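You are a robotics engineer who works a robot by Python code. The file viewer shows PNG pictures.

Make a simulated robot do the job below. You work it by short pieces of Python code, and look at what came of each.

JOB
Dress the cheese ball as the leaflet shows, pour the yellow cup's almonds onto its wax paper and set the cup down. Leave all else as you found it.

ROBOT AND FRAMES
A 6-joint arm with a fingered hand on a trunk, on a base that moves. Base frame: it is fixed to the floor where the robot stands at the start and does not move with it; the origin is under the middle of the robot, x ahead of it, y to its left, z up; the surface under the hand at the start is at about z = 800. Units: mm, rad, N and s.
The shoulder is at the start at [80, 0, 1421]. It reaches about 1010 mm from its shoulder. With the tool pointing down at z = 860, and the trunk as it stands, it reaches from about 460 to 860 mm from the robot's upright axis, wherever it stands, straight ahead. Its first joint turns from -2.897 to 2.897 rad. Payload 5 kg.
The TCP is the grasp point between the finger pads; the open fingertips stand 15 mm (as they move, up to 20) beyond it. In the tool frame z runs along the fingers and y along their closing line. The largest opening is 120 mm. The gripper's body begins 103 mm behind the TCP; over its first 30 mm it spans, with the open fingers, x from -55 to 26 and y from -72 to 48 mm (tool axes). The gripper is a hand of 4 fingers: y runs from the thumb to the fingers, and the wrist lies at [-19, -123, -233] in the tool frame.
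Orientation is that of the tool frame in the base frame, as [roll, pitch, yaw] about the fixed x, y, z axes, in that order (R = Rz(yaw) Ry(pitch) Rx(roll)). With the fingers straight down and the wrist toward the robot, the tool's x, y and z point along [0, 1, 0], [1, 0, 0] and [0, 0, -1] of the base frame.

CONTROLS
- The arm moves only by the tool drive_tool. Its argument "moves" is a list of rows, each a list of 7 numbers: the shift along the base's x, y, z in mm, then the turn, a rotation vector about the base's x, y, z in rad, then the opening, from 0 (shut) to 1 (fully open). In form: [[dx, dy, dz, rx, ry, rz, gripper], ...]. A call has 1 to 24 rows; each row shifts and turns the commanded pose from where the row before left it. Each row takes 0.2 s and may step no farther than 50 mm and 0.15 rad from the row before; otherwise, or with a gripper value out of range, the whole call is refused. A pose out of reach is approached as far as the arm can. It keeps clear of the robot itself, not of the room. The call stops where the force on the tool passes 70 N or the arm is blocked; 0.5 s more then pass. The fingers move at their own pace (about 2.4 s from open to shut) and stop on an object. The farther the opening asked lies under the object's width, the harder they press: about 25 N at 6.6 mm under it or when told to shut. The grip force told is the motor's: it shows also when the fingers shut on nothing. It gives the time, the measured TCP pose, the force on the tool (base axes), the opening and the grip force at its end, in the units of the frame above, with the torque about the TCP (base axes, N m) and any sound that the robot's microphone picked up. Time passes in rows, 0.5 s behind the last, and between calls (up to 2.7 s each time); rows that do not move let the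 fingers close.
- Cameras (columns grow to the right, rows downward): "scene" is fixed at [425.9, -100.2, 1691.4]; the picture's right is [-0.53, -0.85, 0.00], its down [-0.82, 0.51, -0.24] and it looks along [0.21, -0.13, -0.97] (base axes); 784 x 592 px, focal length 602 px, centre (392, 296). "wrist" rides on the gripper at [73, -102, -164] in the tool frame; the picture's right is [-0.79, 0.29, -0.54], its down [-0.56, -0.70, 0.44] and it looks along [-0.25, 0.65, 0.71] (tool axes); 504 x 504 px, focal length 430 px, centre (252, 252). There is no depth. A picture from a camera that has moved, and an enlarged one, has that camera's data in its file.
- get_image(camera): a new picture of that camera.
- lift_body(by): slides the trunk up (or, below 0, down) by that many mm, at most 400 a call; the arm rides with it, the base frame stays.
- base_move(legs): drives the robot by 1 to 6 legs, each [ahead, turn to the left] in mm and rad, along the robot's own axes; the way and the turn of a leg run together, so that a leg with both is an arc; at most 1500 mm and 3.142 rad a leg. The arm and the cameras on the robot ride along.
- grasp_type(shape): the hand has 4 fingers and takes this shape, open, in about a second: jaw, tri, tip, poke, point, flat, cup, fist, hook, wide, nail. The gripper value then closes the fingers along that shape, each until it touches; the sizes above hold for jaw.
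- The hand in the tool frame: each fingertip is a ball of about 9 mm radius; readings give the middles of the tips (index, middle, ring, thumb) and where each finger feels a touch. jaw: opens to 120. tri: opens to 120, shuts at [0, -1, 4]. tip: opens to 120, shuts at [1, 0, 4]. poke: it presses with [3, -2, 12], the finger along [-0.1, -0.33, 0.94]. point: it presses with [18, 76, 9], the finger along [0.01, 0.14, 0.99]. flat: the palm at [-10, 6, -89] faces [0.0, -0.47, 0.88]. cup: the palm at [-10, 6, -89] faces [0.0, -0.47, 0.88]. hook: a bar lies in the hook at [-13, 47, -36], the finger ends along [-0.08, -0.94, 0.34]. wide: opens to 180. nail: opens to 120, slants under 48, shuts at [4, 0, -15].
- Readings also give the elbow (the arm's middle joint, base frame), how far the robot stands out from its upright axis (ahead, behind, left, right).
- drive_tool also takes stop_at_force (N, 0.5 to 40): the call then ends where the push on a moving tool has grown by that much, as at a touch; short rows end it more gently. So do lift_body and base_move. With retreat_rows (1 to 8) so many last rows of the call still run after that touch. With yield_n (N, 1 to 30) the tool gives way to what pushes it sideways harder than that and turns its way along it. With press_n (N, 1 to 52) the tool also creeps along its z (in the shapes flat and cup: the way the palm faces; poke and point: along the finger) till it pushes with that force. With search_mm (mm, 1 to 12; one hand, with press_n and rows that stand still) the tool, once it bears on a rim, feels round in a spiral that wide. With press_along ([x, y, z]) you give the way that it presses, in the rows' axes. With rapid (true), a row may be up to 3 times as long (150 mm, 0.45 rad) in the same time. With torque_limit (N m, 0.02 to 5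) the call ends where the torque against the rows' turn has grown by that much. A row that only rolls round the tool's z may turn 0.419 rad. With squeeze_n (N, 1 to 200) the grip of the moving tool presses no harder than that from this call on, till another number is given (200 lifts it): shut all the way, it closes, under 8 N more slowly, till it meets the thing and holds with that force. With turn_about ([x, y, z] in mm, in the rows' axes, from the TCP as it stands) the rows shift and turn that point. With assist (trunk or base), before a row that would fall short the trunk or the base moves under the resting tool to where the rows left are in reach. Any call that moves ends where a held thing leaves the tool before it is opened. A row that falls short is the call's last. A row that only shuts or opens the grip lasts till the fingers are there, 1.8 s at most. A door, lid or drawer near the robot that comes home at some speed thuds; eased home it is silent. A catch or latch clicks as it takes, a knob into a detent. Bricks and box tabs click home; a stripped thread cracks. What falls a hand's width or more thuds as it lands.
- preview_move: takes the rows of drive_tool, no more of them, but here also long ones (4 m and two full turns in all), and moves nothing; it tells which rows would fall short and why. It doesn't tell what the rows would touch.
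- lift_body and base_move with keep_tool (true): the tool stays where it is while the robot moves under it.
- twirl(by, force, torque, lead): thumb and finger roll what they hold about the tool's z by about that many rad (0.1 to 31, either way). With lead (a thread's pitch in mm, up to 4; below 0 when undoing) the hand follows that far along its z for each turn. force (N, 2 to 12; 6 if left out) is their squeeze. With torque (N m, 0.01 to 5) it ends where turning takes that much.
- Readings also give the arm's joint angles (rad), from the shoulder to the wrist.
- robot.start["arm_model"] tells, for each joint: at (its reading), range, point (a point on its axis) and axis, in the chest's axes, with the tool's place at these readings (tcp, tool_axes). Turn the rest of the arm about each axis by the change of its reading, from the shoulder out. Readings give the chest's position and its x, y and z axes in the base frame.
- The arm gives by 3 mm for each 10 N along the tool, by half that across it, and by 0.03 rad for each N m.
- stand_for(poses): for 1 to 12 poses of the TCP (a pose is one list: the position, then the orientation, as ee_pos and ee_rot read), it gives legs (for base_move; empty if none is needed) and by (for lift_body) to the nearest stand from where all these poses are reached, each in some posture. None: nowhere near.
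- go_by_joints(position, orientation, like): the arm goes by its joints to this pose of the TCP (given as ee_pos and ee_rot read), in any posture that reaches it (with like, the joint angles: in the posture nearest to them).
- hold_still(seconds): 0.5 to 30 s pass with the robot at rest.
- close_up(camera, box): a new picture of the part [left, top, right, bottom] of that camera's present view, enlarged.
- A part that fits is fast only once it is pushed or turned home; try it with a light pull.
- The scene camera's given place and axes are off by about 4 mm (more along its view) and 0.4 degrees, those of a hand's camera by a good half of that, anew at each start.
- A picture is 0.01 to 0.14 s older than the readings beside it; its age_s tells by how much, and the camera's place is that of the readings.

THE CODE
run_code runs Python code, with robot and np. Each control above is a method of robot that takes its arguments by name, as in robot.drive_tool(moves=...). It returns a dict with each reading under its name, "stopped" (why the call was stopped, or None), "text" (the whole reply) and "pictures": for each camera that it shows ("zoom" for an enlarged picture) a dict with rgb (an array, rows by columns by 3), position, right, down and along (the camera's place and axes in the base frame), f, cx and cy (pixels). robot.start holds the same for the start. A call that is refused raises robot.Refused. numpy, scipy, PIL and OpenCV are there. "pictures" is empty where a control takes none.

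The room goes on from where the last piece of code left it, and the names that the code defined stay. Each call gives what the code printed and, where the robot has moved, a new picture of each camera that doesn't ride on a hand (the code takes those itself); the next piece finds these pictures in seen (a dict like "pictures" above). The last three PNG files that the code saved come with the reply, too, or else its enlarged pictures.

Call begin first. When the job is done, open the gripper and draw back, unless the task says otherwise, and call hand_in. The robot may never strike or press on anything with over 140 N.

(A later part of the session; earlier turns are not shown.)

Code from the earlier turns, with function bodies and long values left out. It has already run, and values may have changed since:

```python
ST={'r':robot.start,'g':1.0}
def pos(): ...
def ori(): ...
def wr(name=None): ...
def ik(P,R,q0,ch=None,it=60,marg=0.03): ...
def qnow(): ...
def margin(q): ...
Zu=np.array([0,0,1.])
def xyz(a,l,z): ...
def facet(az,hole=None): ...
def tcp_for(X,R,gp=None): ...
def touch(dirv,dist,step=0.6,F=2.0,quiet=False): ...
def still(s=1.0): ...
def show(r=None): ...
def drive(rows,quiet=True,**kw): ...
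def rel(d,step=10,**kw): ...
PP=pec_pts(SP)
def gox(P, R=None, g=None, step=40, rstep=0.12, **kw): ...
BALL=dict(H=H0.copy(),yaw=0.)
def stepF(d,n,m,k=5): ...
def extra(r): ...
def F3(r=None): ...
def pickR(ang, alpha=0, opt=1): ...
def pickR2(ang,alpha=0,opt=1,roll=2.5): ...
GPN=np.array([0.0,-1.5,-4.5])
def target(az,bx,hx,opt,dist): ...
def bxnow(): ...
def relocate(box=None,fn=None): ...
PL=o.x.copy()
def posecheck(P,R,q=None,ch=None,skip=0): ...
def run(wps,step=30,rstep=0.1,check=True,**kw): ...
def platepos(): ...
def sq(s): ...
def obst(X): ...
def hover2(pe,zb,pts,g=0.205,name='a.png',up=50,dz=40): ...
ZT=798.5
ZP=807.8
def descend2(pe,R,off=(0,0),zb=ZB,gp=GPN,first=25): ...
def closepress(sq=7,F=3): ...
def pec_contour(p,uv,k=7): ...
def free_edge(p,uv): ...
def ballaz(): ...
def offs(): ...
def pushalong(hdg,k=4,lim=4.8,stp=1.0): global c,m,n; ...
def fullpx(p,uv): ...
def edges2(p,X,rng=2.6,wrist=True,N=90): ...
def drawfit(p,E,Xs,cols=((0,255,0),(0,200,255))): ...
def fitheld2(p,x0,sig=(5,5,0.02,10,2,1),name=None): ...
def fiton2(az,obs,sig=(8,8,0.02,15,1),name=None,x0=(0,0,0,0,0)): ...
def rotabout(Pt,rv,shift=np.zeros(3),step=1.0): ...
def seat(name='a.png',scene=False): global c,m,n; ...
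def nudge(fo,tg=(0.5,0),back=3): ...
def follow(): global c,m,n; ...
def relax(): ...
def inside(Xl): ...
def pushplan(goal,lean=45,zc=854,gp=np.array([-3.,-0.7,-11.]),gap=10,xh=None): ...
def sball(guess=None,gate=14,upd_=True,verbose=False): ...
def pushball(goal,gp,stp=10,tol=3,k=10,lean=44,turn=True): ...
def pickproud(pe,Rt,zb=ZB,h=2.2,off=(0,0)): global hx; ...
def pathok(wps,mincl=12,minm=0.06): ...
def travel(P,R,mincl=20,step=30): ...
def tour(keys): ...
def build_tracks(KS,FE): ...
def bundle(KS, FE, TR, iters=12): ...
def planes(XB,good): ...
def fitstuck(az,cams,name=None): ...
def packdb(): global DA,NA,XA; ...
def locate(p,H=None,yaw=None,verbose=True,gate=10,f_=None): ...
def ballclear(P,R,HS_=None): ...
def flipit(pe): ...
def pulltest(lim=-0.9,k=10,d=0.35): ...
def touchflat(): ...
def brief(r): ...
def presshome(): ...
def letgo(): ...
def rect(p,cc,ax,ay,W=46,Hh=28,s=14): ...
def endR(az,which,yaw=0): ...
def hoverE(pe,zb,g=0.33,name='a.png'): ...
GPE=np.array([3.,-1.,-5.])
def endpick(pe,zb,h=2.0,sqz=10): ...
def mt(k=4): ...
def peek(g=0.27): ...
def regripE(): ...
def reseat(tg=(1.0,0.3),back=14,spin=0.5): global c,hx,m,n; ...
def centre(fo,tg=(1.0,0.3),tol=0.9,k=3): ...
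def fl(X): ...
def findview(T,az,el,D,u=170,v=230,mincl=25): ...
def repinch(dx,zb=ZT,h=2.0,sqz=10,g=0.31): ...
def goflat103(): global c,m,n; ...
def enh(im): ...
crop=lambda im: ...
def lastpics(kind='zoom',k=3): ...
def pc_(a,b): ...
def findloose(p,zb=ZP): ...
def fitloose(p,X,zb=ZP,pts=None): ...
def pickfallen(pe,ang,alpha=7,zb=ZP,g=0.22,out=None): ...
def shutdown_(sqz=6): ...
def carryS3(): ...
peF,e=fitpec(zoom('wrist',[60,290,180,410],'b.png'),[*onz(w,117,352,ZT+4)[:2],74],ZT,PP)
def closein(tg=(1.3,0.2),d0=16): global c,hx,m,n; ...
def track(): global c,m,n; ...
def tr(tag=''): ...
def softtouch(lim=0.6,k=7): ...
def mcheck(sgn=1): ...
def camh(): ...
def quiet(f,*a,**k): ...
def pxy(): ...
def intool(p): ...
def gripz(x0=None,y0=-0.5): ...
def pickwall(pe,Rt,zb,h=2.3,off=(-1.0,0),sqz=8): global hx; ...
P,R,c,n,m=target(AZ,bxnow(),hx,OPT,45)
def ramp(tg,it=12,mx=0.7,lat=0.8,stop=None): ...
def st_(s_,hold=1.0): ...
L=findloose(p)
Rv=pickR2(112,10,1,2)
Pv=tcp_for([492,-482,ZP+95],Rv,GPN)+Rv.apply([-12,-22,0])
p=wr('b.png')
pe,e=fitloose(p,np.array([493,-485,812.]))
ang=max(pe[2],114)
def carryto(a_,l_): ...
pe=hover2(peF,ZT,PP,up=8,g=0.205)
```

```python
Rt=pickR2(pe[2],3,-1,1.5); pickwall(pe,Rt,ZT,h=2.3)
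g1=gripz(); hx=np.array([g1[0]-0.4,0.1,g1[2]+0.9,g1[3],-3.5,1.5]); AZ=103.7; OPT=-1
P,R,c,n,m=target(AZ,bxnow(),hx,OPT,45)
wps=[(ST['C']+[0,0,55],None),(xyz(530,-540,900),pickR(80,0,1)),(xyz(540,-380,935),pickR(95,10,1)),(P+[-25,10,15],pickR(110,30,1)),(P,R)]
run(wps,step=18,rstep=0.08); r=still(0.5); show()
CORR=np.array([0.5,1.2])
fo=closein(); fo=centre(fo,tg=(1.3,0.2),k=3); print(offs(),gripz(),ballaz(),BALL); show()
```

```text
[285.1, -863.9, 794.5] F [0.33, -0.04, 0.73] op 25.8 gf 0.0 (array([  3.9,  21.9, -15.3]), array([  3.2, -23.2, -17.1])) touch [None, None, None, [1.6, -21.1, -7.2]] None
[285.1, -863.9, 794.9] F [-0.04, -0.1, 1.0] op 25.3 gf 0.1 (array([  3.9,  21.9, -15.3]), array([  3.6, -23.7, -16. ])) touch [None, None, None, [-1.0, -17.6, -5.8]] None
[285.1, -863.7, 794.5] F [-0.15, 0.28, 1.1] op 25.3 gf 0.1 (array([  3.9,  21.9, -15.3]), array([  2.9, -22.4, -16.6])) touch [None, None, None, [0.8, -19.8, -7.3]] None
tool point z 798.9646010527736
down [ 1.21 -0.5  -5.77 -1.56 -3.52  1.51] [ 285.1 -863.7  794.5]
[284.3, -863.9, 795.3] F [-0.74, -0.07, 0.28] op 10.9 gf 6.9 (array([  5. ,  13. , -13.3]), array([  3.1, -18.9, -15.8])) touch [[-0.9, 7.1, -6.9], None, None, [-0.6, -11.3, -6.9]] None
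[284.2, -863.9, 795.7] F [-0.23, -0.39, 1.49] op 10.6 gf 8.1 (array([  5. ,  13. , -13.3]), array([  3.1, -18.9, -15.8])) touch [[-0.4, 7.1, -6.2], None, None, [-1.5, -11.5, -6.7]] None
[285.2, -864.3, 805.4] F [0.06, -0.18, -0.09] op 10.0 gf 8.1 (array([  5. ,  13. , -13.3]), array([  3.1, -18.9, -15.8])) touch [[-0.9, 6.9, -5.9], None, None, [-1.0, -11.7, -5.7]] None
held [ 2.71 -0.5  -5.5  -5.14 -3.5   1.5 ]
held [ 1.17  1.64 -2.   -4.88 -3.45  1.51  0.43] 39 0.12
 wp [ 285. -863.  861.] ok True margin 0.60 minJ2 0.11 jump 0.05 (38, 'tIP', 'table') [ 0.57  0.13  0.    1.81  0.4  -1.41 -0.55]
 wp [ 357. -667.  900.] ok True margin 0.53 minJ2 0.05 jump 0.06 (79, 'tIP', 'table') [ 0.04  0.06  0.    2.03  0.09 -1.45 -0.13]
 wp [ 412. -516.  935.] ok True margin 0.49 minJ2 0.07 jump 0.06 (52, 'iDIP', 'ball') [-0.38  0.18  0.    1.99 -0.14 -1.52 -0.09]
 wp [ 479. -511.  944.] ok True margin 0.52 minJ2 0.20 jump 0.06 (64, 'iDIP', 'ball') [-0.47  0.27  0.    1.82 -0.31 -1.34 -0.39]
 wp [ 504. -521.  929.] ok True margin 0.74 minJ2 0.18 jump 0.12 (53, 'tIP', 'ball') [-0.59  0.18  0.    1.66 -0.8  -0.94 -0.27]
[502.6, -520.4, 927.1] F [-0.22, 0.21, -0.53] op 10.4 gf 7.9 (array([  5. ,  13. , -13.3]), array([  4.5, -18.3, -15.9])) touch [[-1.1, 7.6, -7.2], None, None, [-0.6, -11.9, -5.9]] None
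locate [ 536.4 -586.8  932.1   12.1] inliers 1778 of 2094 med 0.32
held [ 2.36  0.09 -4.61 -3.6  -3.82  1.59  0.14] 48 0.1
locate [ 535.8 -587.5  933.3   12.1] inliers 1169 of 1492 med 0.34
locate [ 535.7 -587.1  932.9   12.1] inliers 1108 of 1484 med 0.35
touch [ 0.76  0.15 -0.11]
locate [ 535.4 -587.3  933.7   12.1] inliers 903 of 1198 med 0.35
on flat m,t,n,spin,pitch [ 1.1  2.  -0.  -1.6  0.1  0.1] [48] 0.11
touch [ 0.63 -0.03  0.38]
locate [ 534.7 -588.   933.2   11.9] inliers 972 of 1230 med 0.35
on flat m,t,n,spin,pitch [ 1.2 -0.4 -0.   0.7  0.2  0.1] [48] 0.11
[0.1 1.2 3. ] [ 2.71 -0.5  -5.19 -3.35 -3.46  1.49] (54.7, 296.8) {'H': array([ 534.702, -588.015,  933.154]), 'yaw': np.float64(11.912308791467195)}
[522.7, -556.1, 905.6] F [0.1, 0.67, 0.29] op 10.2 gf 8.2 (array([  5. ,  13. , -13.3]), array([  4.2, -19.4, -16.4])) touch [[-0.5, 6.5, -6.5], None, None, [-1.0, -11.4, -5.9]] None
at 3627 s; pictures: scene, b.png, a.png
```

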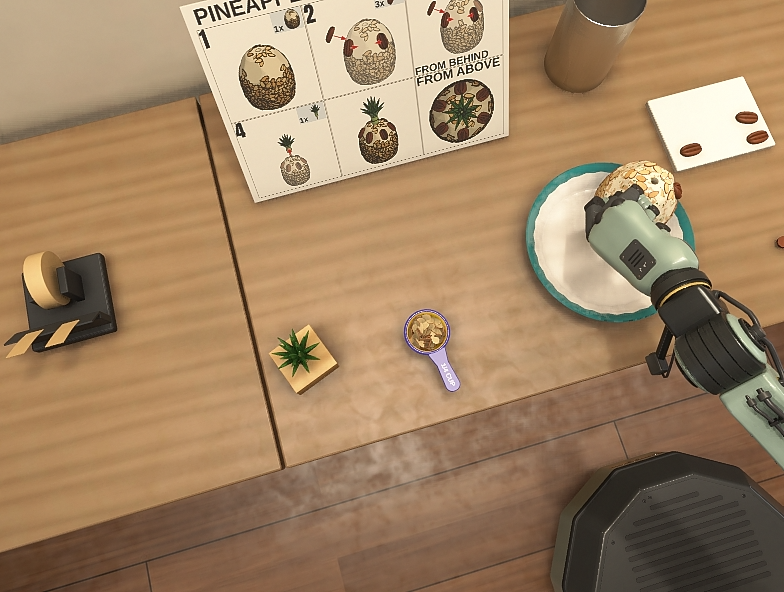

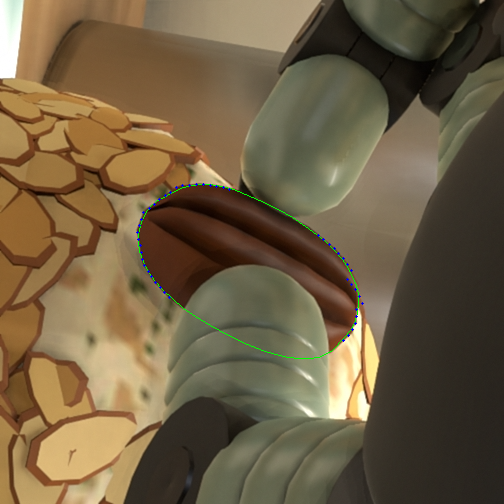

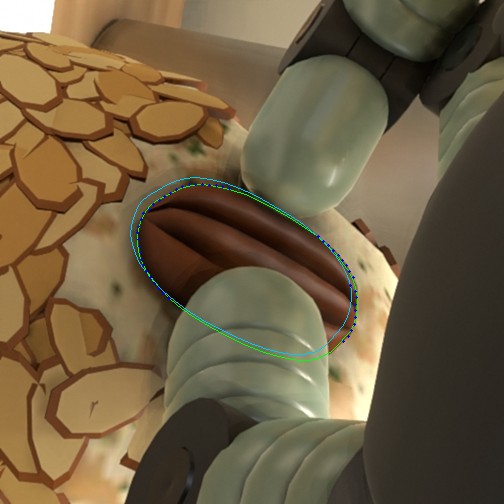

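```python
sq(13); TR={'fo':fo,'hq':hx}; tr('start')
f3=ramp((4,0.8,0),it=5); f3=ramp((7.5,1.6,0),it=6); f3=ramp((10.6,2.3,0),it=8); r=still(3); tr('top'); print(platepos(),extra(r))
for s_ in (10,7.5,5.5,4,2.8,2.0,1.4,1.0): st_(s_)
```

```text
start F [ 0.37 -0.39 -0.08] op 9.8 gf 13.1 pose [ 1.4 -0.4  4. ] cam [ 160.9  -61.5 -103.9]
   [0.7 0.2 0. ] F [ 2.2  0.6 -0.9] op 9.8 pose [ 1.3 -0.4  2.9] cam [ 160.7  -61.8 -103.6] grip [ 2.21 -5.1  -5.39]
   [0.7 0.  0.2] F [ 2.1  1.1 -0.4] op 9.8 pose [ 1.3 -0.3  2.9] cam [ 160.7  -61.8 -103.5] grip [ 2.2  -5.11 -5.42]
   [ 0.7 -0.   0.1] F [3.4 1.1 0.7] op 9.8 pose [ 1.3 -0.3  3. ] cam [ 160.6  -61.8 -103.7] grip [ 2.25 -5.26 -5.59]
   [ 0.3 -0.  -0.1] F [3.6 1.  0.3] op 9.8 pose [ 1.3 -0.3  3.1] cam [ 160.6  -61.8 -103.8] grip [ 2.26 -5.27 -5.55]
   [ 0.7  0.1 -0. ] F [ 4.9 -0.2 -0. ] op 10.2 pose [ 1.3 -0.4  2.7] cam [ 160.7  -61.8 -102.9] grip [ 2.22 -5.36 -5.35]
   [0.7 0.4 0. ] F [ 5.6  1.5 -0.7] op 10.5 pose [ 1.3 -0.4  2.6] cam [ 160.6  -61.8 -102.5] grip [ 2.49 -5.45 -5.37]
   [0.7 0.  0.1] F [6.3 2.8 0.1] op 10.6 pose [ 1.3 -0.3  2.6] cam [ 160.4  -62.2 -102.7] grip [ 2.51 -5.59 -5.32]
   [ 0.5 -0.2 -0. ] F [6.9 2.7 0.1] op 10.6 pose [ 1.3 -0.4  2.7] cam [ 160.3  -62.2 -102.7] grip [ 2.51 -5.63 -5.48]
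   [ 0.3 -0.2 -0. ] F [6.  1.2 0.2] op 10.6 pose [ 1.3 -0.3  3.1] cam [ 160.3  -62.2 -103.1] grip [ 2.71 -5.69 -5.18]
   [ 0.6  0.1 -0. ] F [7.1 2.1 0.5] op 10.6 pose [ 1.3 -0.3  2.7] cam [ 160.3  -62.4 -102.9] grip [ 2.63 -5.66 -4.81]
   [ 0.7  0.  -0.1] F [ 8.6  1.7 -0.7] op 11.0 pose [ 1.3 -0.4  2.6] cam [ 159.9  -62.3 -103.1] grip [ 2.58 -5.62 -4.71]
   [0.7 0.1 0.1] F [ 9.6  1.5 -0.6] op 11.0 pose [ 1.4 -0.4  2.7] cam [ 159.2  -61.7 -104.3] grip [ 2.67 -6.03 -4.5 ]
   [0.4 0.2 0.1] F [ 8.1  1.3 -0.5] op 11.0 pose [ 1.3 -0.4  2.7] cam [ 159.7  -62.2 -102.5] grip [ 2.66 -6.12 -4.96]
   [0.7 0.2 0.1] F [ 9.4  3.2 -1.5] op 11.1 pose [ 1.3 -0.4  2.8] cam [ 159.5  -62.4 -102.5] grip [ 2.57 -6.15 -5.18]
   [ 0.5 -0.2  0.3] F [ 9.8  2.8 -0.4] op 11.1 pose [ 1.3 -0.3  2.7] cam [ 159.6  -62.5 -102.8] grip [ 2.46 -6.3  -4.74]
   [ 0.3 -0.1  0. ] F [10.6  2.4 -0.6] op 11.5 pose [ 1.4 -0.4  2.7] cam [ 158.6  -62.1 -104.3] grip [ 2.59 -6.79 -4.68]
   top F [10.35  2.37 -0.41] op 11.5 gf 12.7 pose [ 1.4 -0.4  2.7] cam [ 158.7  -62.2 -104.2]
[ 510.6 -541.1] []
  s 10 F [ 9.7  2.8 -0.7] op 11.2 gf 10.3 pose [ 1.4 -0.3  2.7] cam [ 158.6  -62.  -104.4] grip [ 2.73 -7.03 -4.58] [[-0.4, 7.2, -6.8], None, None, [0.3, -12.6, -8.1]]
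  s 7.5 F [ 9.9  2.4 -0.4] op 11.5 gf 7.8 pose [ 1.4 -0.4  2.8] cam [ 158.6  -62.1 -104.1] grip [ 2.66 -7.01 -4.82] [[-1.3, 7.1, -7.3], None, None, [-0.1, -12.6, -7.4]]
  s 5.5 F [ 8.8  2.5 -0.8] op 12.2 gf 5.8 pose [ 1.4 -0.4  3. ] cam [ 158.2  -62.2 -104.1] grip [ 2.78 -7.89 -5.14] [[-0.3, 7.4, -7.1], None, None, [1.7, -12.1, -8.9]]
  s 4 F [ 8.7  2.5 -0.7] op 12.4 gf 4.0 pose [ 1.4 -0.4  2.9] cam [ 158.2  -62.3 -103.7] grip [ 2.67 -7.84 -5.16] [[-0.2, 7.2, -7.3], None, None, [0.8, -12.0, -8.8]]
  s 2.8 F [ 8.7  1.8 -0.4] op 11.7 gf 3.1 pose [ 1.3 -0.3  3.1] cam [ 158.4  -62.6 -103.6] grip [ 2.3  -7.59 -5.17] [[0.3, 7.0, -6.9], None, None, [2.1, -12.3, -9.8]]
  s 2.0 F [ 8.6  2.1 -0.1] op 11.6 gf 1.7 pose [ 1.3 -0.3  3.1] cam [ 158.3  -62.6 -103.7] grip [ 2.18 -7.4  -5.31] [[1.4, 6.8, -7.5], None, None, [2.2, -11.9, -9.7]]
  s 1.4 F [ 8.5  1.3 -0.6] op 11.7 gf 2.0 pose [ 1.3 -0.4  2.7] cam [ 158.8  -63.1 -102.4] grip [ 1.77 -7.43 -5.1 ] [[2.9, 6.7, -7.3], None, None, [2.1, -12.3, -10.2]]
  s 1.0 F [ 8.9  1.3 -0.3] op 11.7 gf 1.1 pose [ 1.3 -0.3  2.9] cam [ 158.7  -63.1 -102.3] grip [ 1.77 -7.47 -5.27] [[3.2, 7.1, -7.0], None, None, [2.0, -12.2, -10.1]]
at 3667 s; pictures: scene, 3999_zoom.png, 4000_zoom.png, 4001_zoom.png
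```

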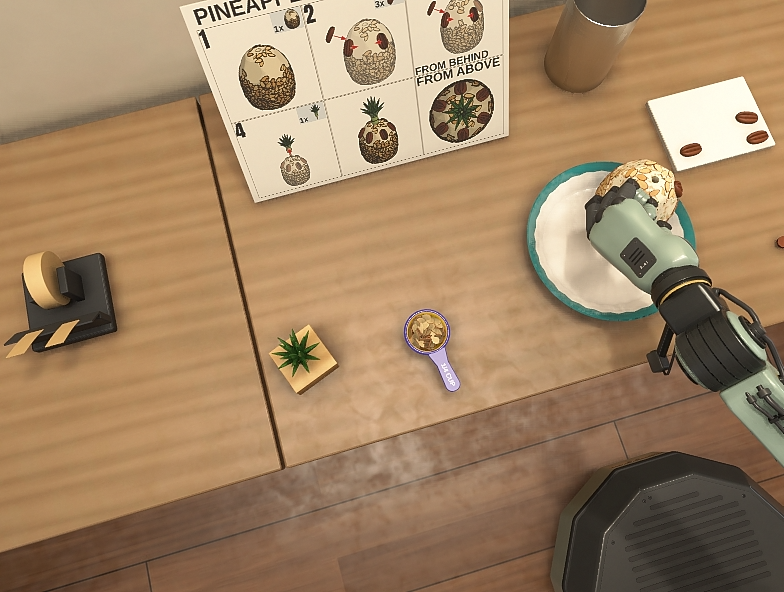

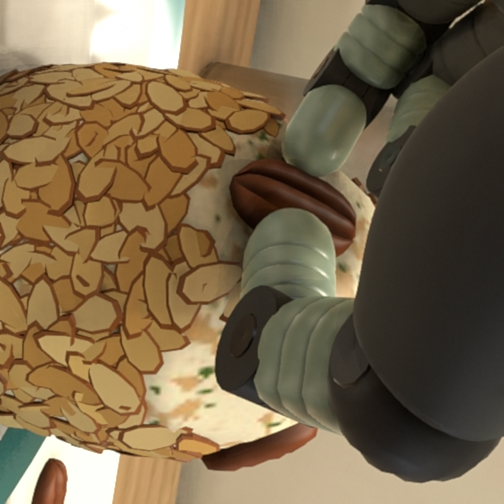

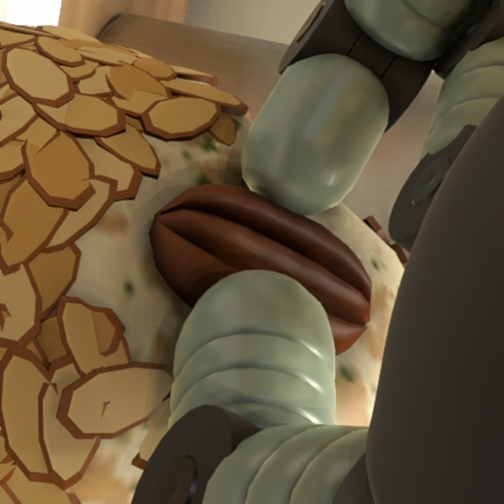

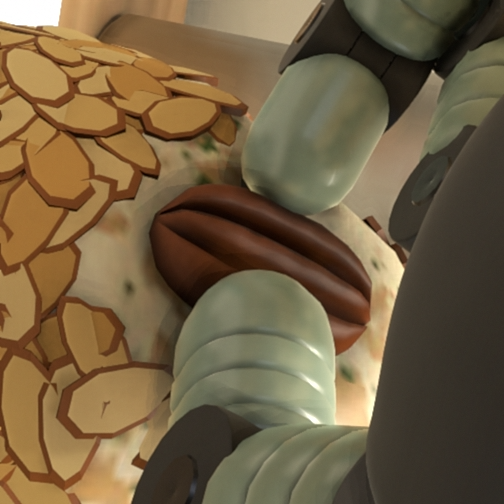

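```python
def unload(tgF=0.5,k=16,stp=0.55):
    t=np.cross(n,m); f3=F3()
    for i in range(k):
        if f3[0]<tgF: break
        d=n*stp+np.clip((f3[1]-0.12*f3[0])/6,-.25,.25)*m+np.clip(f3[2]/6,-.25,.25)*t
        f3,r=stepF(d,n,m,5); o=track(); g_=gripz(hx)
        print('   F',f3.round(1),'op',r['opening'],'gf',r['grip_force'],'pose',o[0],'cam',o[2],'grip',g_[[0,2,3]],r.get('touch') and [x_ for x_ in r['touch'] if x_])
    return f3
f3=unload()
```

```text
F [7.4 2.4 0. ] op 11.7 gf 0.9 pose [ 1.3 -0.3  2.8] cam [ 158.8  -63.3 -102.2] grip [ 1.73 -7.44 -5.25] [[2.9, 7.7, -6.9], [1.4, -12.5, -9.2]]
   F [6.5 1.7 0.2] op 11.6 gf 0.8 pose [ 1.3 -0.3  2.9] cam [ 159.1  -63.2 -102.2] grip [ 1.76 -7.42 -5.3 ] [[3.6, 6.7, -6.2], [2.9, -11.3, -10.6]]
   F [5.4 1.6 1.2] op 11.2 gf 1.4 pose [ 1.3 -0.3  2.7] cam [ 159.5  -63.1 -101.7] grip [ 1.8  -7.48 -5.32] [[2.1, 7.9, -5.8], [2.0, -12.9, -9.6]]
   F [3.5 0.9 0.7] op 11.2 gf 0.6 pose [ 1.3 -0.3  2.9] cam [ 159.8  -62.9 -101.8] grip [ 1.81 -7.35 -5.37] [[2.2, 6.6, -5.2], [1.7, -12.1, -9.7]]
   F [3.7 1.2 0.6] op 11.2 gf 1.0 pose [ 1.3 -0.3  2.9] cam [ 159.9  -63.  -101.5] grip [ 1.81 -7.34 -5.33] [[1.4, 7.6, -6.2], [1.7, -11.6, -9.7]]
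   F [ 2.7 -0.2  0.7] op 11.1 gf 0.6 pose [ 1.3 -0.3  2.8] cam [ 159.9  -63.1 -101.6] grip [ 1.88 -7.26 -5.29] [[1.9, 7.4, -7.4], [1.6, -12.0, -10.5]]
   F [1.1 0.2 0.8] op 10.9 gf 1.4 pose [ 1.3 -0.3  2.9] cam [ 160.3  -63.2 -101.4] grip [ 1.81 -6.91 -5.37] [[-0.5, 6.8, -7.0], [2.0, -11.2, -9.9]]
   F [1.2 0.2 0.6] op 10.9 gf 0.8 pose [ 1.3 -0.3  2.9] cam [ 160.6  -63.2 -100.7] grip [ 1.82 -6.87 -5.6 ] [[0.0, 6.8, -7.3], [2.0, -12.3, -8.5]]
   F [0.8 0.3 0.4] op 10.9 gf 0.5 pose [ 1.3 -0.3  2.9] cam [ 160.5  -63.2 -100.8] grip [ 1.82 -6.86 -5.56] [[-0.4, 7.1, -6.8], [2.3, -11.8, -8.6]]
   F [0.6 0.5 0.1] op 10.8 gf 1.3 pose [ 1.2 -0.3  2.8] cam [ 160.8  -63.3 -100.4] grip [ 1.76 -6.58 -5.43] [[-0.4, 6.7, -7.5], [1.5, -12.0, -8.6]]
   F [ 0.3  0.  -0.1] op 10.5 gf 0.9 pose [ 2.  -0.3  2.6] cam [ 161.1  -62.5 -101.1] grip [ 1.73 -6.05 -5.24] [[0.1, 6.7, -7.4], [0.8, -11.8, -9.2]]
at 3681 s; pictures: scene, 4044_zoom.png, 4045_zoom.png, 4046_zoom.png
```

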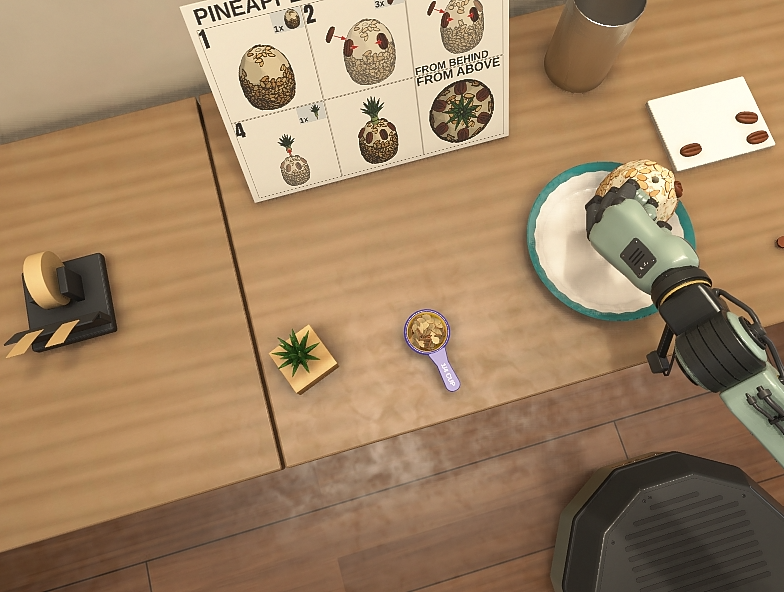

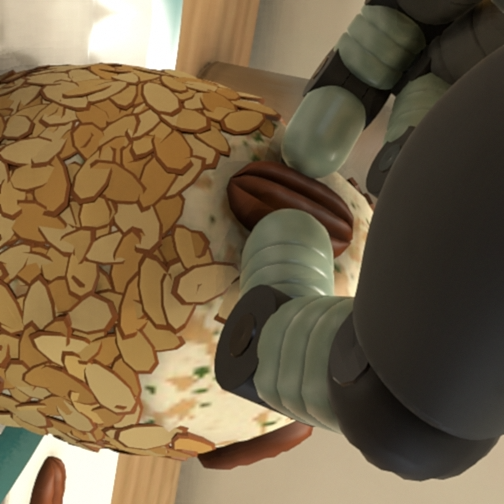

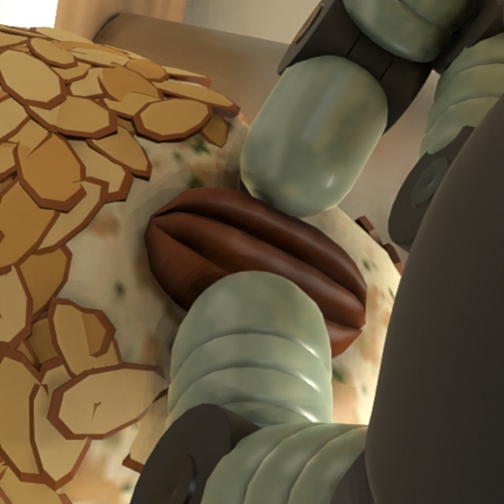

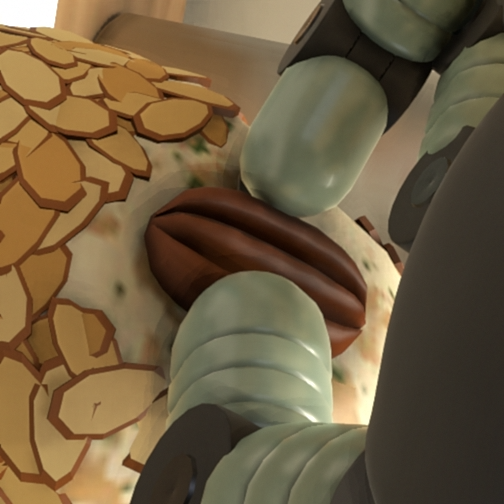

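```python
r=drive([[0,0,0,0,0,0,0]]*3,squeeze_n=6); r=still(0.5); r=rel(n*8,step=1.5); r=rel(n*35,step=5); r=still(0.5); show()
g1=gripz(); print(g1); hx=np.array([g1[0]-0.4,0.1,g1[2]+0.9,g1[3],-3.5,1.5]); PL[:2]=platepos()
wps=[target(a_,bxnow(),hx,OPT,45)[:2] for a_ in (123.7,143.7,163.7)]
run(wps,step=15,rstep=0.08); r=still(0.5); show()
AZ=163.7; CORR=np.array([0.3,0.3])
fo=closein(); fo=centre(fo,tg=(1.3,0.1),k=3); print(offs(),gripz(),ballaz(),BALL); show()
```

```text
[506.9, -526.5, 926.9] F [-0.07, -0.19, -0.22] op 9.8 gf 6.0 (array([  5.7,  13.4, -14.1]), array([  2.6, -18.9, -16.4])) touch [[0.3, 6.7, -5.5], None, None, [-0.9, -12.0, -7.5]] None
[ 1.93 -0.5  -6.1  -4.66 -3.49  1.51]
 wp [ 482. -537.  926.] ok True margin 0.72 minJ2 0.03 jump 0.17 (47, 'tIP', 'ball') [-0.4   0.03  0.    1.85 -0.21 -0.72 -0.91]
 wp [ 468. -558.  926.] ok True margin 0.68 minJ2 -0.01 jump 0.22 (51, 'iDIP', 'ball') [-0.14 -0.    0.    1.88  0.59 -0.84 -1.74]
 wp [ 462. -582.  926.] ok True margin 0.70 minJ2 0.02 jump 0.15 (51, 'iDIP', 'ball') [ 0.09  0.11  0.    1.75  1.   -1.23 -2.2 ]
[461.2, -583.6, 925.7] F [-0.14, 0.52, -0.41] op 9.7 gf 5.8 (array([  5.7,  13.4, -14.1]), array([  2.6, -18.9, -16.4])) touch [[-1.3, 6.1, -5.9], None, None, [-1.0, -12.1, -5.9]] None
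locate [ 533.5 -589.1  933.1   12.9] inliers 910 of 1174 med 0.29
held [ 1.8  -0.46 -5.2  -5.72 -4.3   1.63  0.31] 49 0.11
locate [ 534.  -589.3  933.5   12.8] inliers 601 of 864 med 0.36
locate [ 533.9 -590.4  933.1   12.5] inliers 429 of 700 med 0.41
touch [ 0.55 -0.27 -0.  ]
locate [ 533.7 -589.2  933.3   12.9] inliers 407 of 611 med 0.39
on flat m,t,n,spin,pitch [ 0.6 -0.  -0.  -2.8  0.2  0.1] [46] 0.1
touch [ 0.73 -0.06  0.03]
locate [ 532.8 -589.4  933.3   12.6] inliers 415 of 632 med 0.41
on flat m,t,n,spin,pitch [ 1.5 -0.5 -0.  -0.6  0.2  0.1] [46] 0.12
[-0.8  2.2 -0.1] [ 2.14 -0.5  -5.58 -3.22 -3.46  1.49] (53.1, 294.7) {'H': array([ 532.821, -589.45 ,  933.262]), 'yaw': np.float64(12.613713181049615)}
[500.4, -586.9, 905.4] F [-0.66, 0.07, 0.31] op 9.8 gf 5.7 (array([  5.7,  13.4, -14.1]), array([  2.6, -18.9, -16.4])) touch [[0.1, 6.8, -6.8], None, None, [-1.0, -12.2, -5.9]] None
at 3705 s; pictures: scene, b.png, a.png
```

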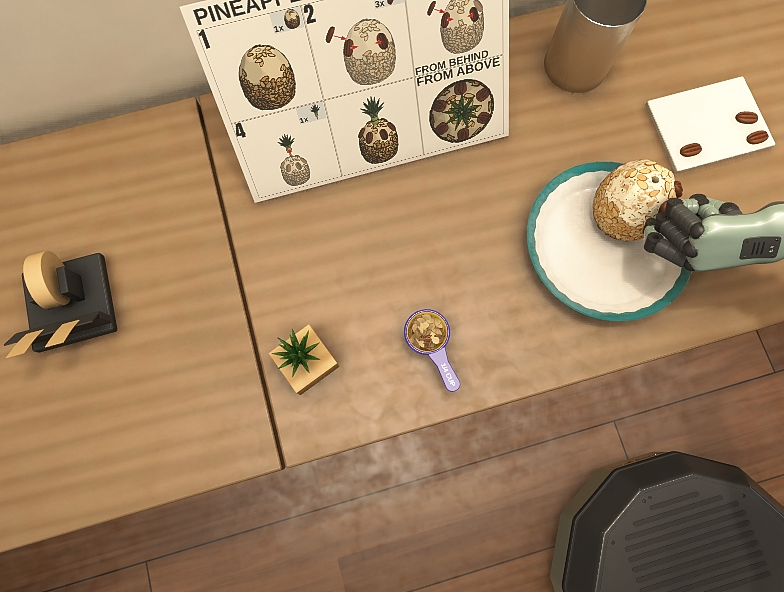

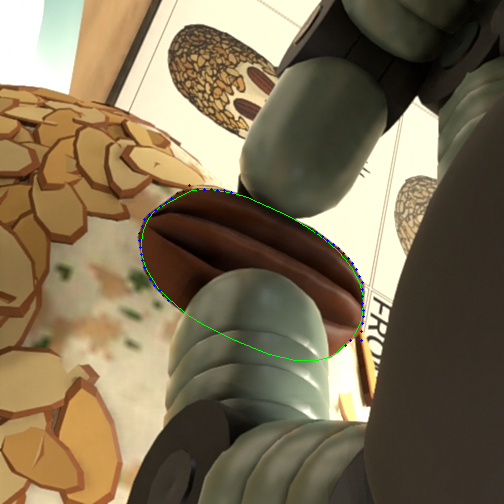

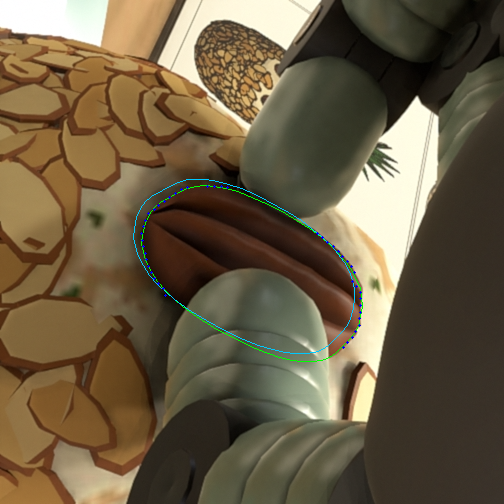

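```python
sq(12); TR={'fo':fo,'hq':hx}; tr('start')
for tg in ((3.5,1.3,0),(6,2.4,0),(8.8,3.6,0)):
    f3=ramp(tg,it=7); z,x=relocate(); c,n,m=facet(AZ+x[3],x[:3]); print(ballaz())
r=still(2); tr('top'); print(platepos(),extra(r))
```

```text
start F [ 1.32 -0.04 -0.32] op 9.7 gf 12.4 pose [ 1.6 -0.5  0.6] cam [ 161.2  -64.5 -101.1]
   [0.7 0.3 0. ] F [ 2.2  0.2 -0.4] op 9.8 pose [ 1.6 -0.5  0.5] cam [ 161.   -64.3 -100.8] grip [ 1.82 -5.21 -4.17]
   [0.5 0.2 0.1] F [ 1.4  2.  -0.4] op 9.8 pose [ 1.6 -0.5  0.4] cam [ 161.3  -64.5 -100.7] grip [ 1.78 -5.23 -4.14]
   [ 0.7 -0.1  0.1] F [ 3.   1.  -0.7] op 9.8 pose [ 1.7 -0.5  0.4] cam [ 161.1  -64.4 -101.1] grip [ 1.8  -5.25 -4.11]
locate [ 533.  -589.4  933.3   12.9] inliers 372 of 602 med 0.41
(53.1, 294.9)
   [0.7 0.3 0.1] F [ 3.4  1.5 -0.8] op 9.4 pose [ 1.6 -0.4  0.7] cam [ 160.9  -64.  -101.1] grip [ 2.42 -5.23 -4.33]
   [0.7 0.2 0.2] F [ 5.5  1.4 -0. ] op 9.5 pose [ 1.6 -0.4  0.6] cam [ 160.9  -64.3 -100.5] grip [ 2.53 -5.41 -4.09]
   [0.2 0.2 0. ] F [6.1 3.3 1.3] op 9.5 pose [ 1.6 -0.4  0.7] cam [ 160.9  -64.5 -100.9] grip [ 2.49 -5.6  -4.06]
   [-0.  -0.2 -0.3] F [ 5.5  3.4 -0.3] op 9.5 pose [ 1.5 -0.5  0.8] cam [ 160.4  -64.4 -101.2] grip [ 2.41 -5.45 -4.02]
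   [ 0.2 -0.2  0. ] F [ 5.8  1.3 -0.2] op 9.5 pose [ 1.5 -0.4  0.7] cam [ 160.4  -64.1 -101.3] grip [ 2.49 -5.52 -3.94]
   [0.  0.2 0. ] F [5.  1.2 0.1] op 10.1 pose [ 1.6 -0.5  0.3] cam [ 159.5  -63.5 -102.7] grip [ 2.51 -5.89 -3.32]
   [ 0.4  0.2 -0. ] F [4.8 4.2 0.7] op 10.1 pose [ 1.5 -0.5  0.3] cam [ 159.5  -64.  -102.5] grip [ 2.47 -6.02 -3.48]
locate [ 534.9 -590.3  933.1   12.5] inliers 402 of 600 med 0.36
(54.8, 296.3)
   [ 0.7 -0.1 -0.1] F [6.2 3.1 0.7] op 10.9 pose [ 1.6 -0.5  0.1] cam [ 159.4  -63.9 -102.6] grip [ 2.5  -6.22 -3.49]
   [ 0.7  0.1 -0.1] F [ 7.6  4.4 -0. ] op 11.1 pose [ 1.6 -0.6  0.1] cam [ 159.3  -63.8 -102.3] grip [ 2.48 -6.42 -3.5 ]
   [ 0.5 -0.2  0. ] F [ 7.8  4.3 -0.1] op 11.1 pose [ 1.6 -0.6  0.1] cam [ 159.5  -63.9 -102. ] grip [ 2.49 -6.46 -3.48]
   [ 0.4 -0.1  0. ] F [9.  3.8 0.2] op 11.6 pose [ 1.6 -0.5  0.4] cam [ 157.8  -63.6 -104.6] grip [ 2.7  -7.21 -3.1 ]
locate [ 535.6 -588.5  933.2   12. ] inliers 404 of 639 med 0.42
(53.5, 297.9)
   top F [9.05 3.65 0.24] op 11.6 gf 12.1 pose [ 1.6 -0.5  0.3] cam [ 158.   -63.6 -104.6]
[ 510.9 -541.2] []
at 3726 s; pictures: scene, 4145_zoom.png, 4146_zoom.png, 4147_zoom.png
```

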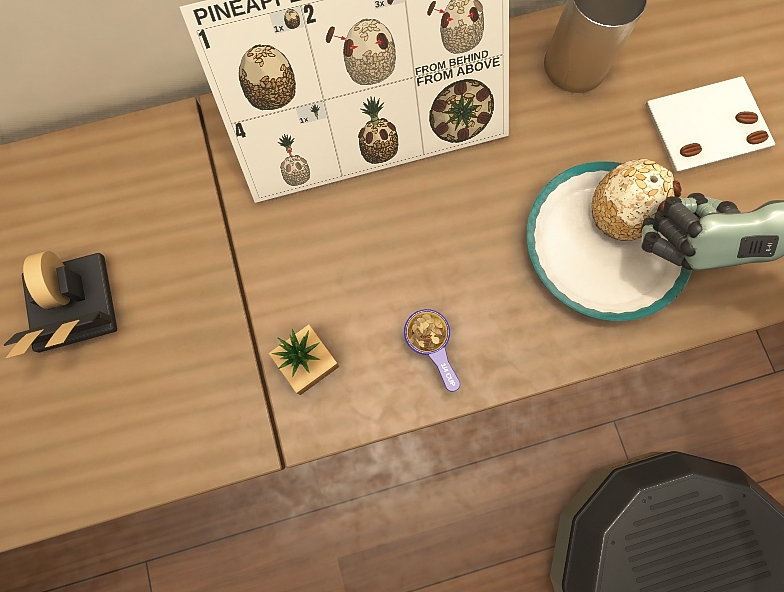

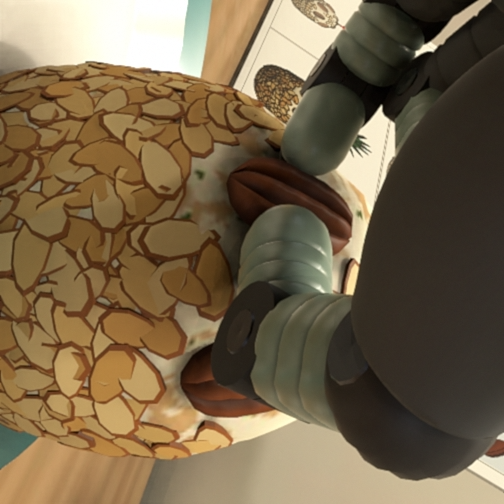

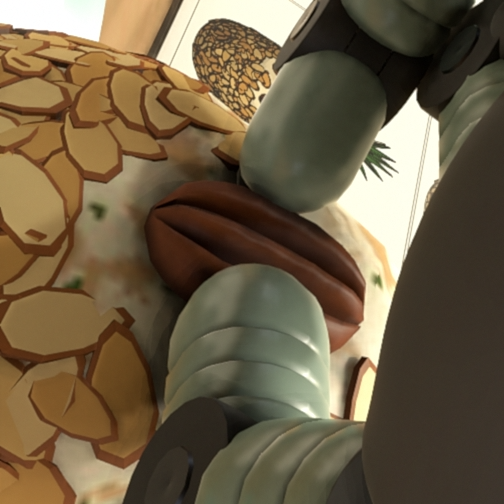

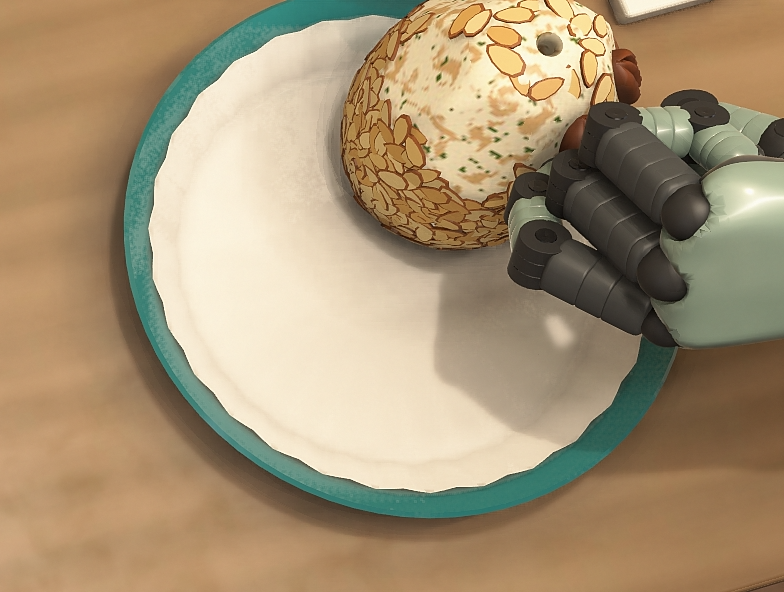

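```python
f3=ramp((8,2.2,0),it=3)
for s_ in (9,6.5,4.5,3,2.0,1.4,1.0): st_(s_,0.8)
f3=unload(tgF=1.3)
```

```text
[-0.4 -0.3 -0. ] F [7.4 3.  0.1] op 11.6 pose [ 1.6 -0.5  0.2] cam [ 158.3  -63.6 -104.1] grip [ 2.72 -7.17 -3.08]
   [ 0.2 -0.2 -0. ] F [7.2 3.1 0.3] op 11.6 pose [ 1.6 -0.5  0.2] cam [ 158.1  -63.5 -104.4] grip [ 2.72 -7.17 -3.12]
   [ 0.3 -0.2 -0. ] F [8.1 2.5 1.2] op 11.6 pose [ 1.6 -0.5  0.2] cam [ 157.7  -63.2 -105.3] grip [ 2.82 -7.41 -2.88]
  s 9 F [8.  2.7 0.6] op 10.4 gf 9.0 pose [ 1.6 -0.5  0.4] cam [ 157.1  -62.6 -106.9] grip [ 3.3  -8.04 -2.78] [[-0.3, 7.9, -6.9], None, None, [-0.1, -11.1, -7.4]]
  s 6.5 F [7.4 2.1 1.5] op 11.0 gf 6.6 pose [ 1.6 -0.5  0.5] cam [ 157.1  -63.1 -106.8] grip [ 2.94 -8.46 -3.19] [[0.0, 7.8, -6.7], None, None, [-0.2, -11.0, -8.2]]
  s 4.5 F [6.6 2.  1.3] op 12.1 gf 5.0 pose [ 1.5 -0.6  0.6] cam [ 156.4  -63.3 -106.7] grip [ 2.74 -9.11 -3.28] [[-0.5, 7.4, -7.3], None, None, [0.3, -11.1, -8.7]]
  s 3 F [6.5 1.5 1. ] op 12.2 gf 3.1 pose [ 1.6 -0.5  0.9] cam [ 156.7  -63.4 -106.5] grip [ 2.69 -9.14 -3.63] [[0.1, 7.6, -7.2], None, None, [2.1, -11.0, -8.5]]
  s 2.0 F [5.9 0.9 0.8] op 11.2 gf 2.3 pose [ 1.7 -0.4  1. ] cam [ 156.7  -63.9 -106.9] grip [ 2.42 -9.74 -3.92] [[5.2, 8.2, -9.9], None, None, [1.2, -11.5, -8.7]]
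  s 1.4 F [6.3 0.4 1. ] op 11.1 gf 1.2 pose [ 1.6 -0.4  1. ] cam [ 156.6  -63.9 -106.6] grip [ 2.15 -9.73 -3.82] [[5.3, 8.6, -8.4], None, None, [0.6, -10.9, -9.6]]
  s 1.0 F [5.7 0.7 0.8] op 11.1 gf 1.3 pose [ 1.7 -0.4  1. ] cam [ 156.6  -63.9 -106.8] grip [ 2.15 -9.73 -3.84] [[5.4, 8.5, -8.4], None, None, [1.2, -10.9, -10.2]]
   F [6.1 0.6 0.7] op 11.1 gf 0.9 pose [ 1.6 -0.4  1. ] cam [ 156.5  -63.9 -106.8] grip [ 2.15 -9.73 -3.76] [[5.3, 7.8, -9.1], [1.0, -10.3, -11.3]]
   F [3.7 0.7 0.9] op 11.5 gf 1.3 pose [ 1.7 -0.4  1. ] cam [ 156.8  -63.9 -107. ] grip [ 2.1  -9.54 -3.78] [[4.2, 7.8, -9.0], [2.3, -11.1, -10.5]]
   F [3.3 1.  1.2] op 11.5 gf 0.9 pose [ 1.6 -0.4  1. ] cam [ 156.8  -64.  -106.7] grip [ 2.09 -9.55 -3.8 ] [[4.1, 7.7, -9.1], [2.2, -10.0, -9.9]]
   F [ 2.4 -0.5 -0.1] op 10.6 gf 0.8 pose [ 1.6 -0.6  1.7] cam [ 157.1  -63.8 -106.1] grip [ 2.11 -8.74 -4.54] [[3.3, 7.3, -8.5], [1.8, -11.0, -9.2]]
   F [ 0.4 -0.3  0. ] op 10.3 gf 1.4 pose [ 1.6 -0.5  1.6] cam [ 157.5  -64.  -105.9] grip [ 2.08 -8.6  -4.48] [[2.2, 7.2, -8.5], [2.2, -11.5, -9.8]]
at 3748 s; pictures: scene, 4213_zoom.png, 4214_zoom.png, 4215_zoom.png
```

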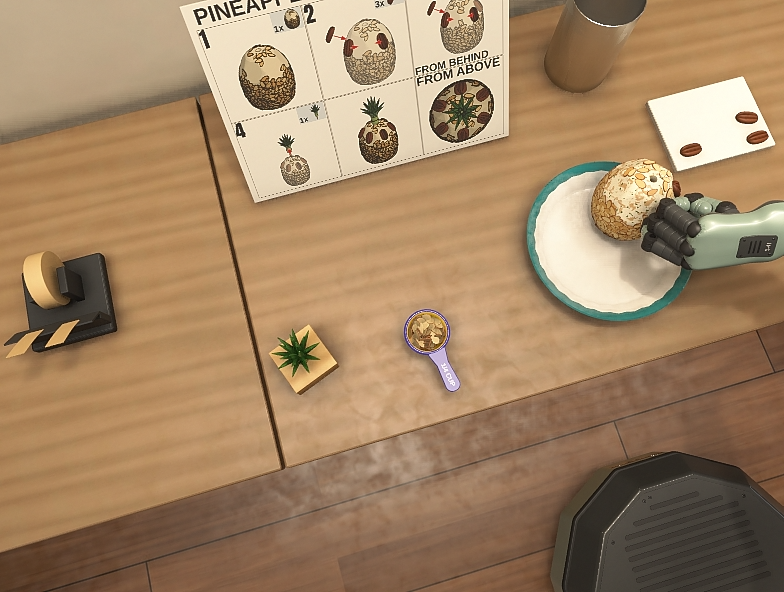

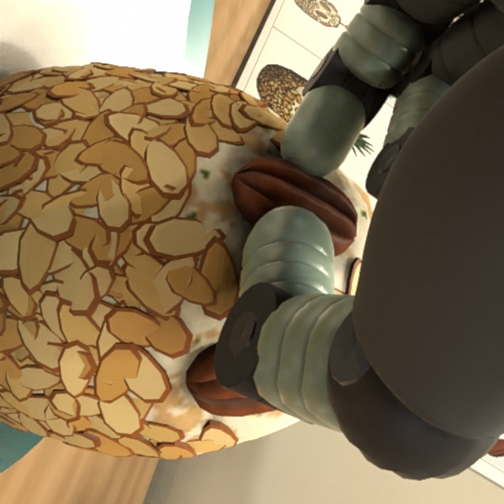

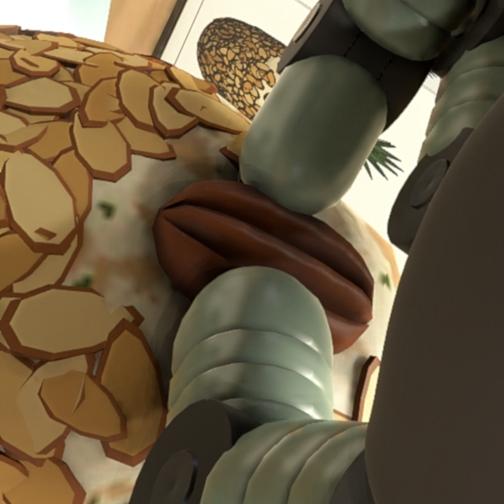

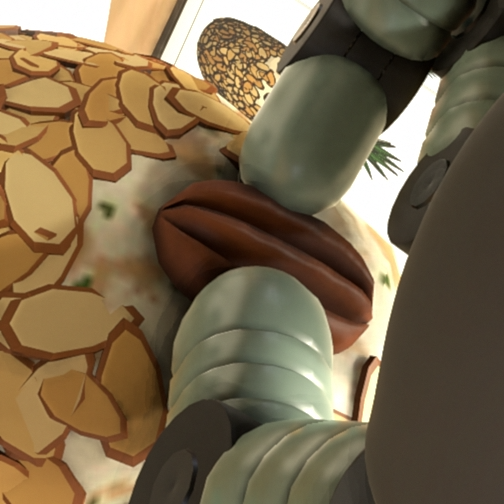

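```python
o0=tr('before')
for i in range(4):
    f3,r=stepF(-m*0.45-n*0.1,n,m,5); o=tr('nudge')
    if abs(o[2][1]-o0[2][1])>0.6: break
```

```text
before F [ 0.43 -0.34  0.05] op 10.3 gf 1.4 pose [ 1.5 -0.6  1.7] cam [ 157.2  -64.  -105.9]
   nudge F [1.3  0.38 1.06] op 10.2 gf 1.4 pose [ 1.5 -0.9  2.1] cam [ 158.   -63.8 -106.6]
   nudge F [ 1.76  0.08 -0.06] op 10.3 gf 1.1 pose [ 0.6 -0.9  2.6] cam [ 158.1  -65.1 -105.9]
at 3750 s; pictures: scene, 4221_zoom.png, 4223_zoom.png, 4224_zoom.png
```

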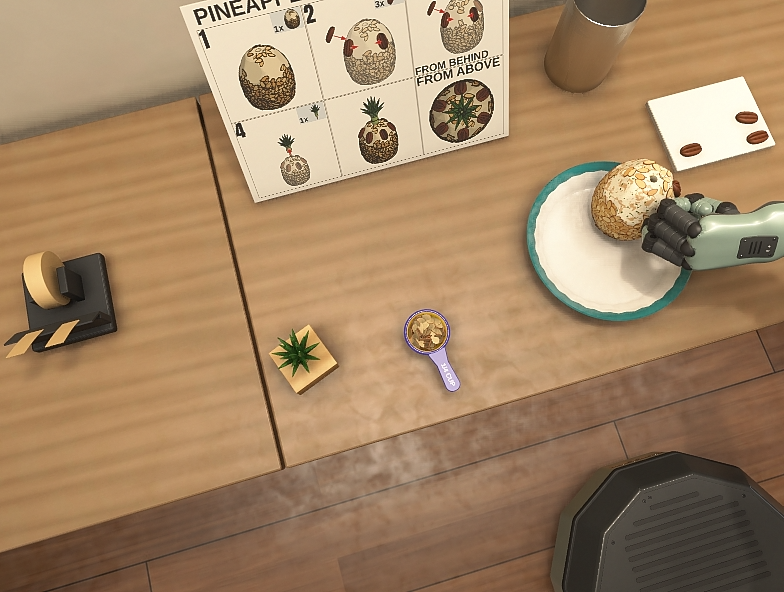

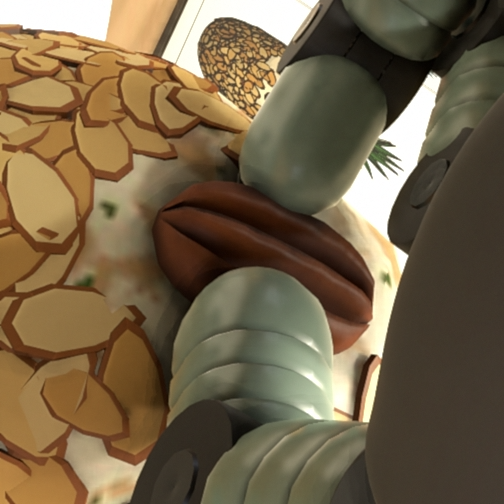

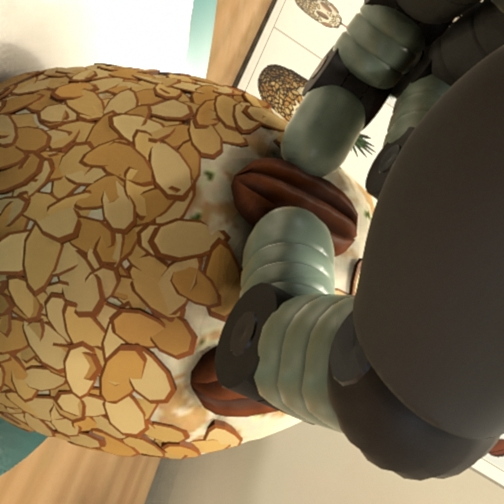

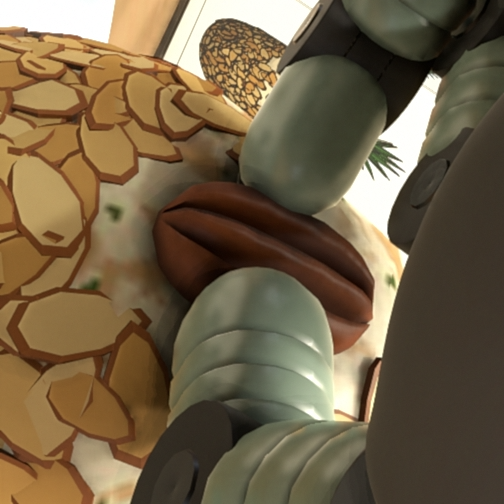

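```python
sq(8); r=still(1); tr('start'); t=np.cross(n,m); f3=F3()
for i in range(16):
    d=-m*0.6-n*np.clip((3.0-f3[0])/4,-0.5,0.5)-t*np.clip(-f3[2]/8,-.2,.2)
    f3,r=stepF(d,n,m,6); o=track(); print(i,'F',f3.round(2),'ratio %.2f'%(np.hypot(f3[1],f3[2])/max(f3[0],0.1)),'pose',o[0],'op',r['opening'])
    if o[0][0]<-6.5 or r['opening']<8: break
```

```text
start F [ 1.91  0.21 -0.17] op 9.8 gf 7.5 pose [ 0.6 -0.1  2.8] cam [ 159.6  -65.7 -103.2]
0 F [ 3.29 -0.07 -0.46] ratio 0.14 pose [0.7 0.8 2.4] op 9.9
1 F [ 3.28  0.1  -0.08] ratio 0.04 pose [0.3 1.1 1.7] op 9.9
2 F [ 3.02  0.21 -0.6 ] ratio 0.21 pose [-1.1  1.5  1. ] op 9.9
3 F [ 2.92  0.12 -0.47] ratio 0.17 pose [-1.   2.2  0.3] op 9.9
4 F [ 2.11  0.1  -0.29] ratio 0.15 pose [-2.8  2.3 -2.1] op 9.4
5 F [ 3.12  0.08 -0.34] ratio 0.11 pose [-2.7  2.7 -2. ] op 9.5
6 F [ 2.63  0.19 -0.51] ratio 0.21 pose [-3.7  3.  -2.3] op 9.4
7 F [ 2.66  0.24 -0.89] ratio 0.35 pose [-4.1  3.8 -2.7] op 9.4
8 F [2.74 1.17 0.69] ratio 0.49 pose [-4.2  3.9 -4.1] op 9.4
9 F [2.42 3.18 0.62] ratio 1.34 pose [-4.1  3.8 -2.7] op 9.3
10 F [2.5  3.27 0.8 ] ratio 1.35 pose [-4.1  3.8 -3. ] op 9.3
11 F [ 2.77  3.08 -0.61] ratio 1.13 pose [-4.3  3.9 -4. ] op 9.3
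12 F [ 3.04  3.37 -1.03] ratio 1.16 pose [-4.2  3.9 -2.9] op 9.3
13 F [3.17 5.06 0.19] ratio 1.60 pose [-4.3  3.9 -4.3] op 9.3
14 F [4.37 6.06 0.6 ] ratio 1.39 pose [-4.2  4.  -3.1] op 9.5
15 F [2.9  7.11 0.27] ratio 2.45 pose [-4.1  3.9 -2.7] op 9.6
at 3777 s; pictures: scene, 4274_zoom.png, 4276_zoom.png, 4277_zoom.png
```

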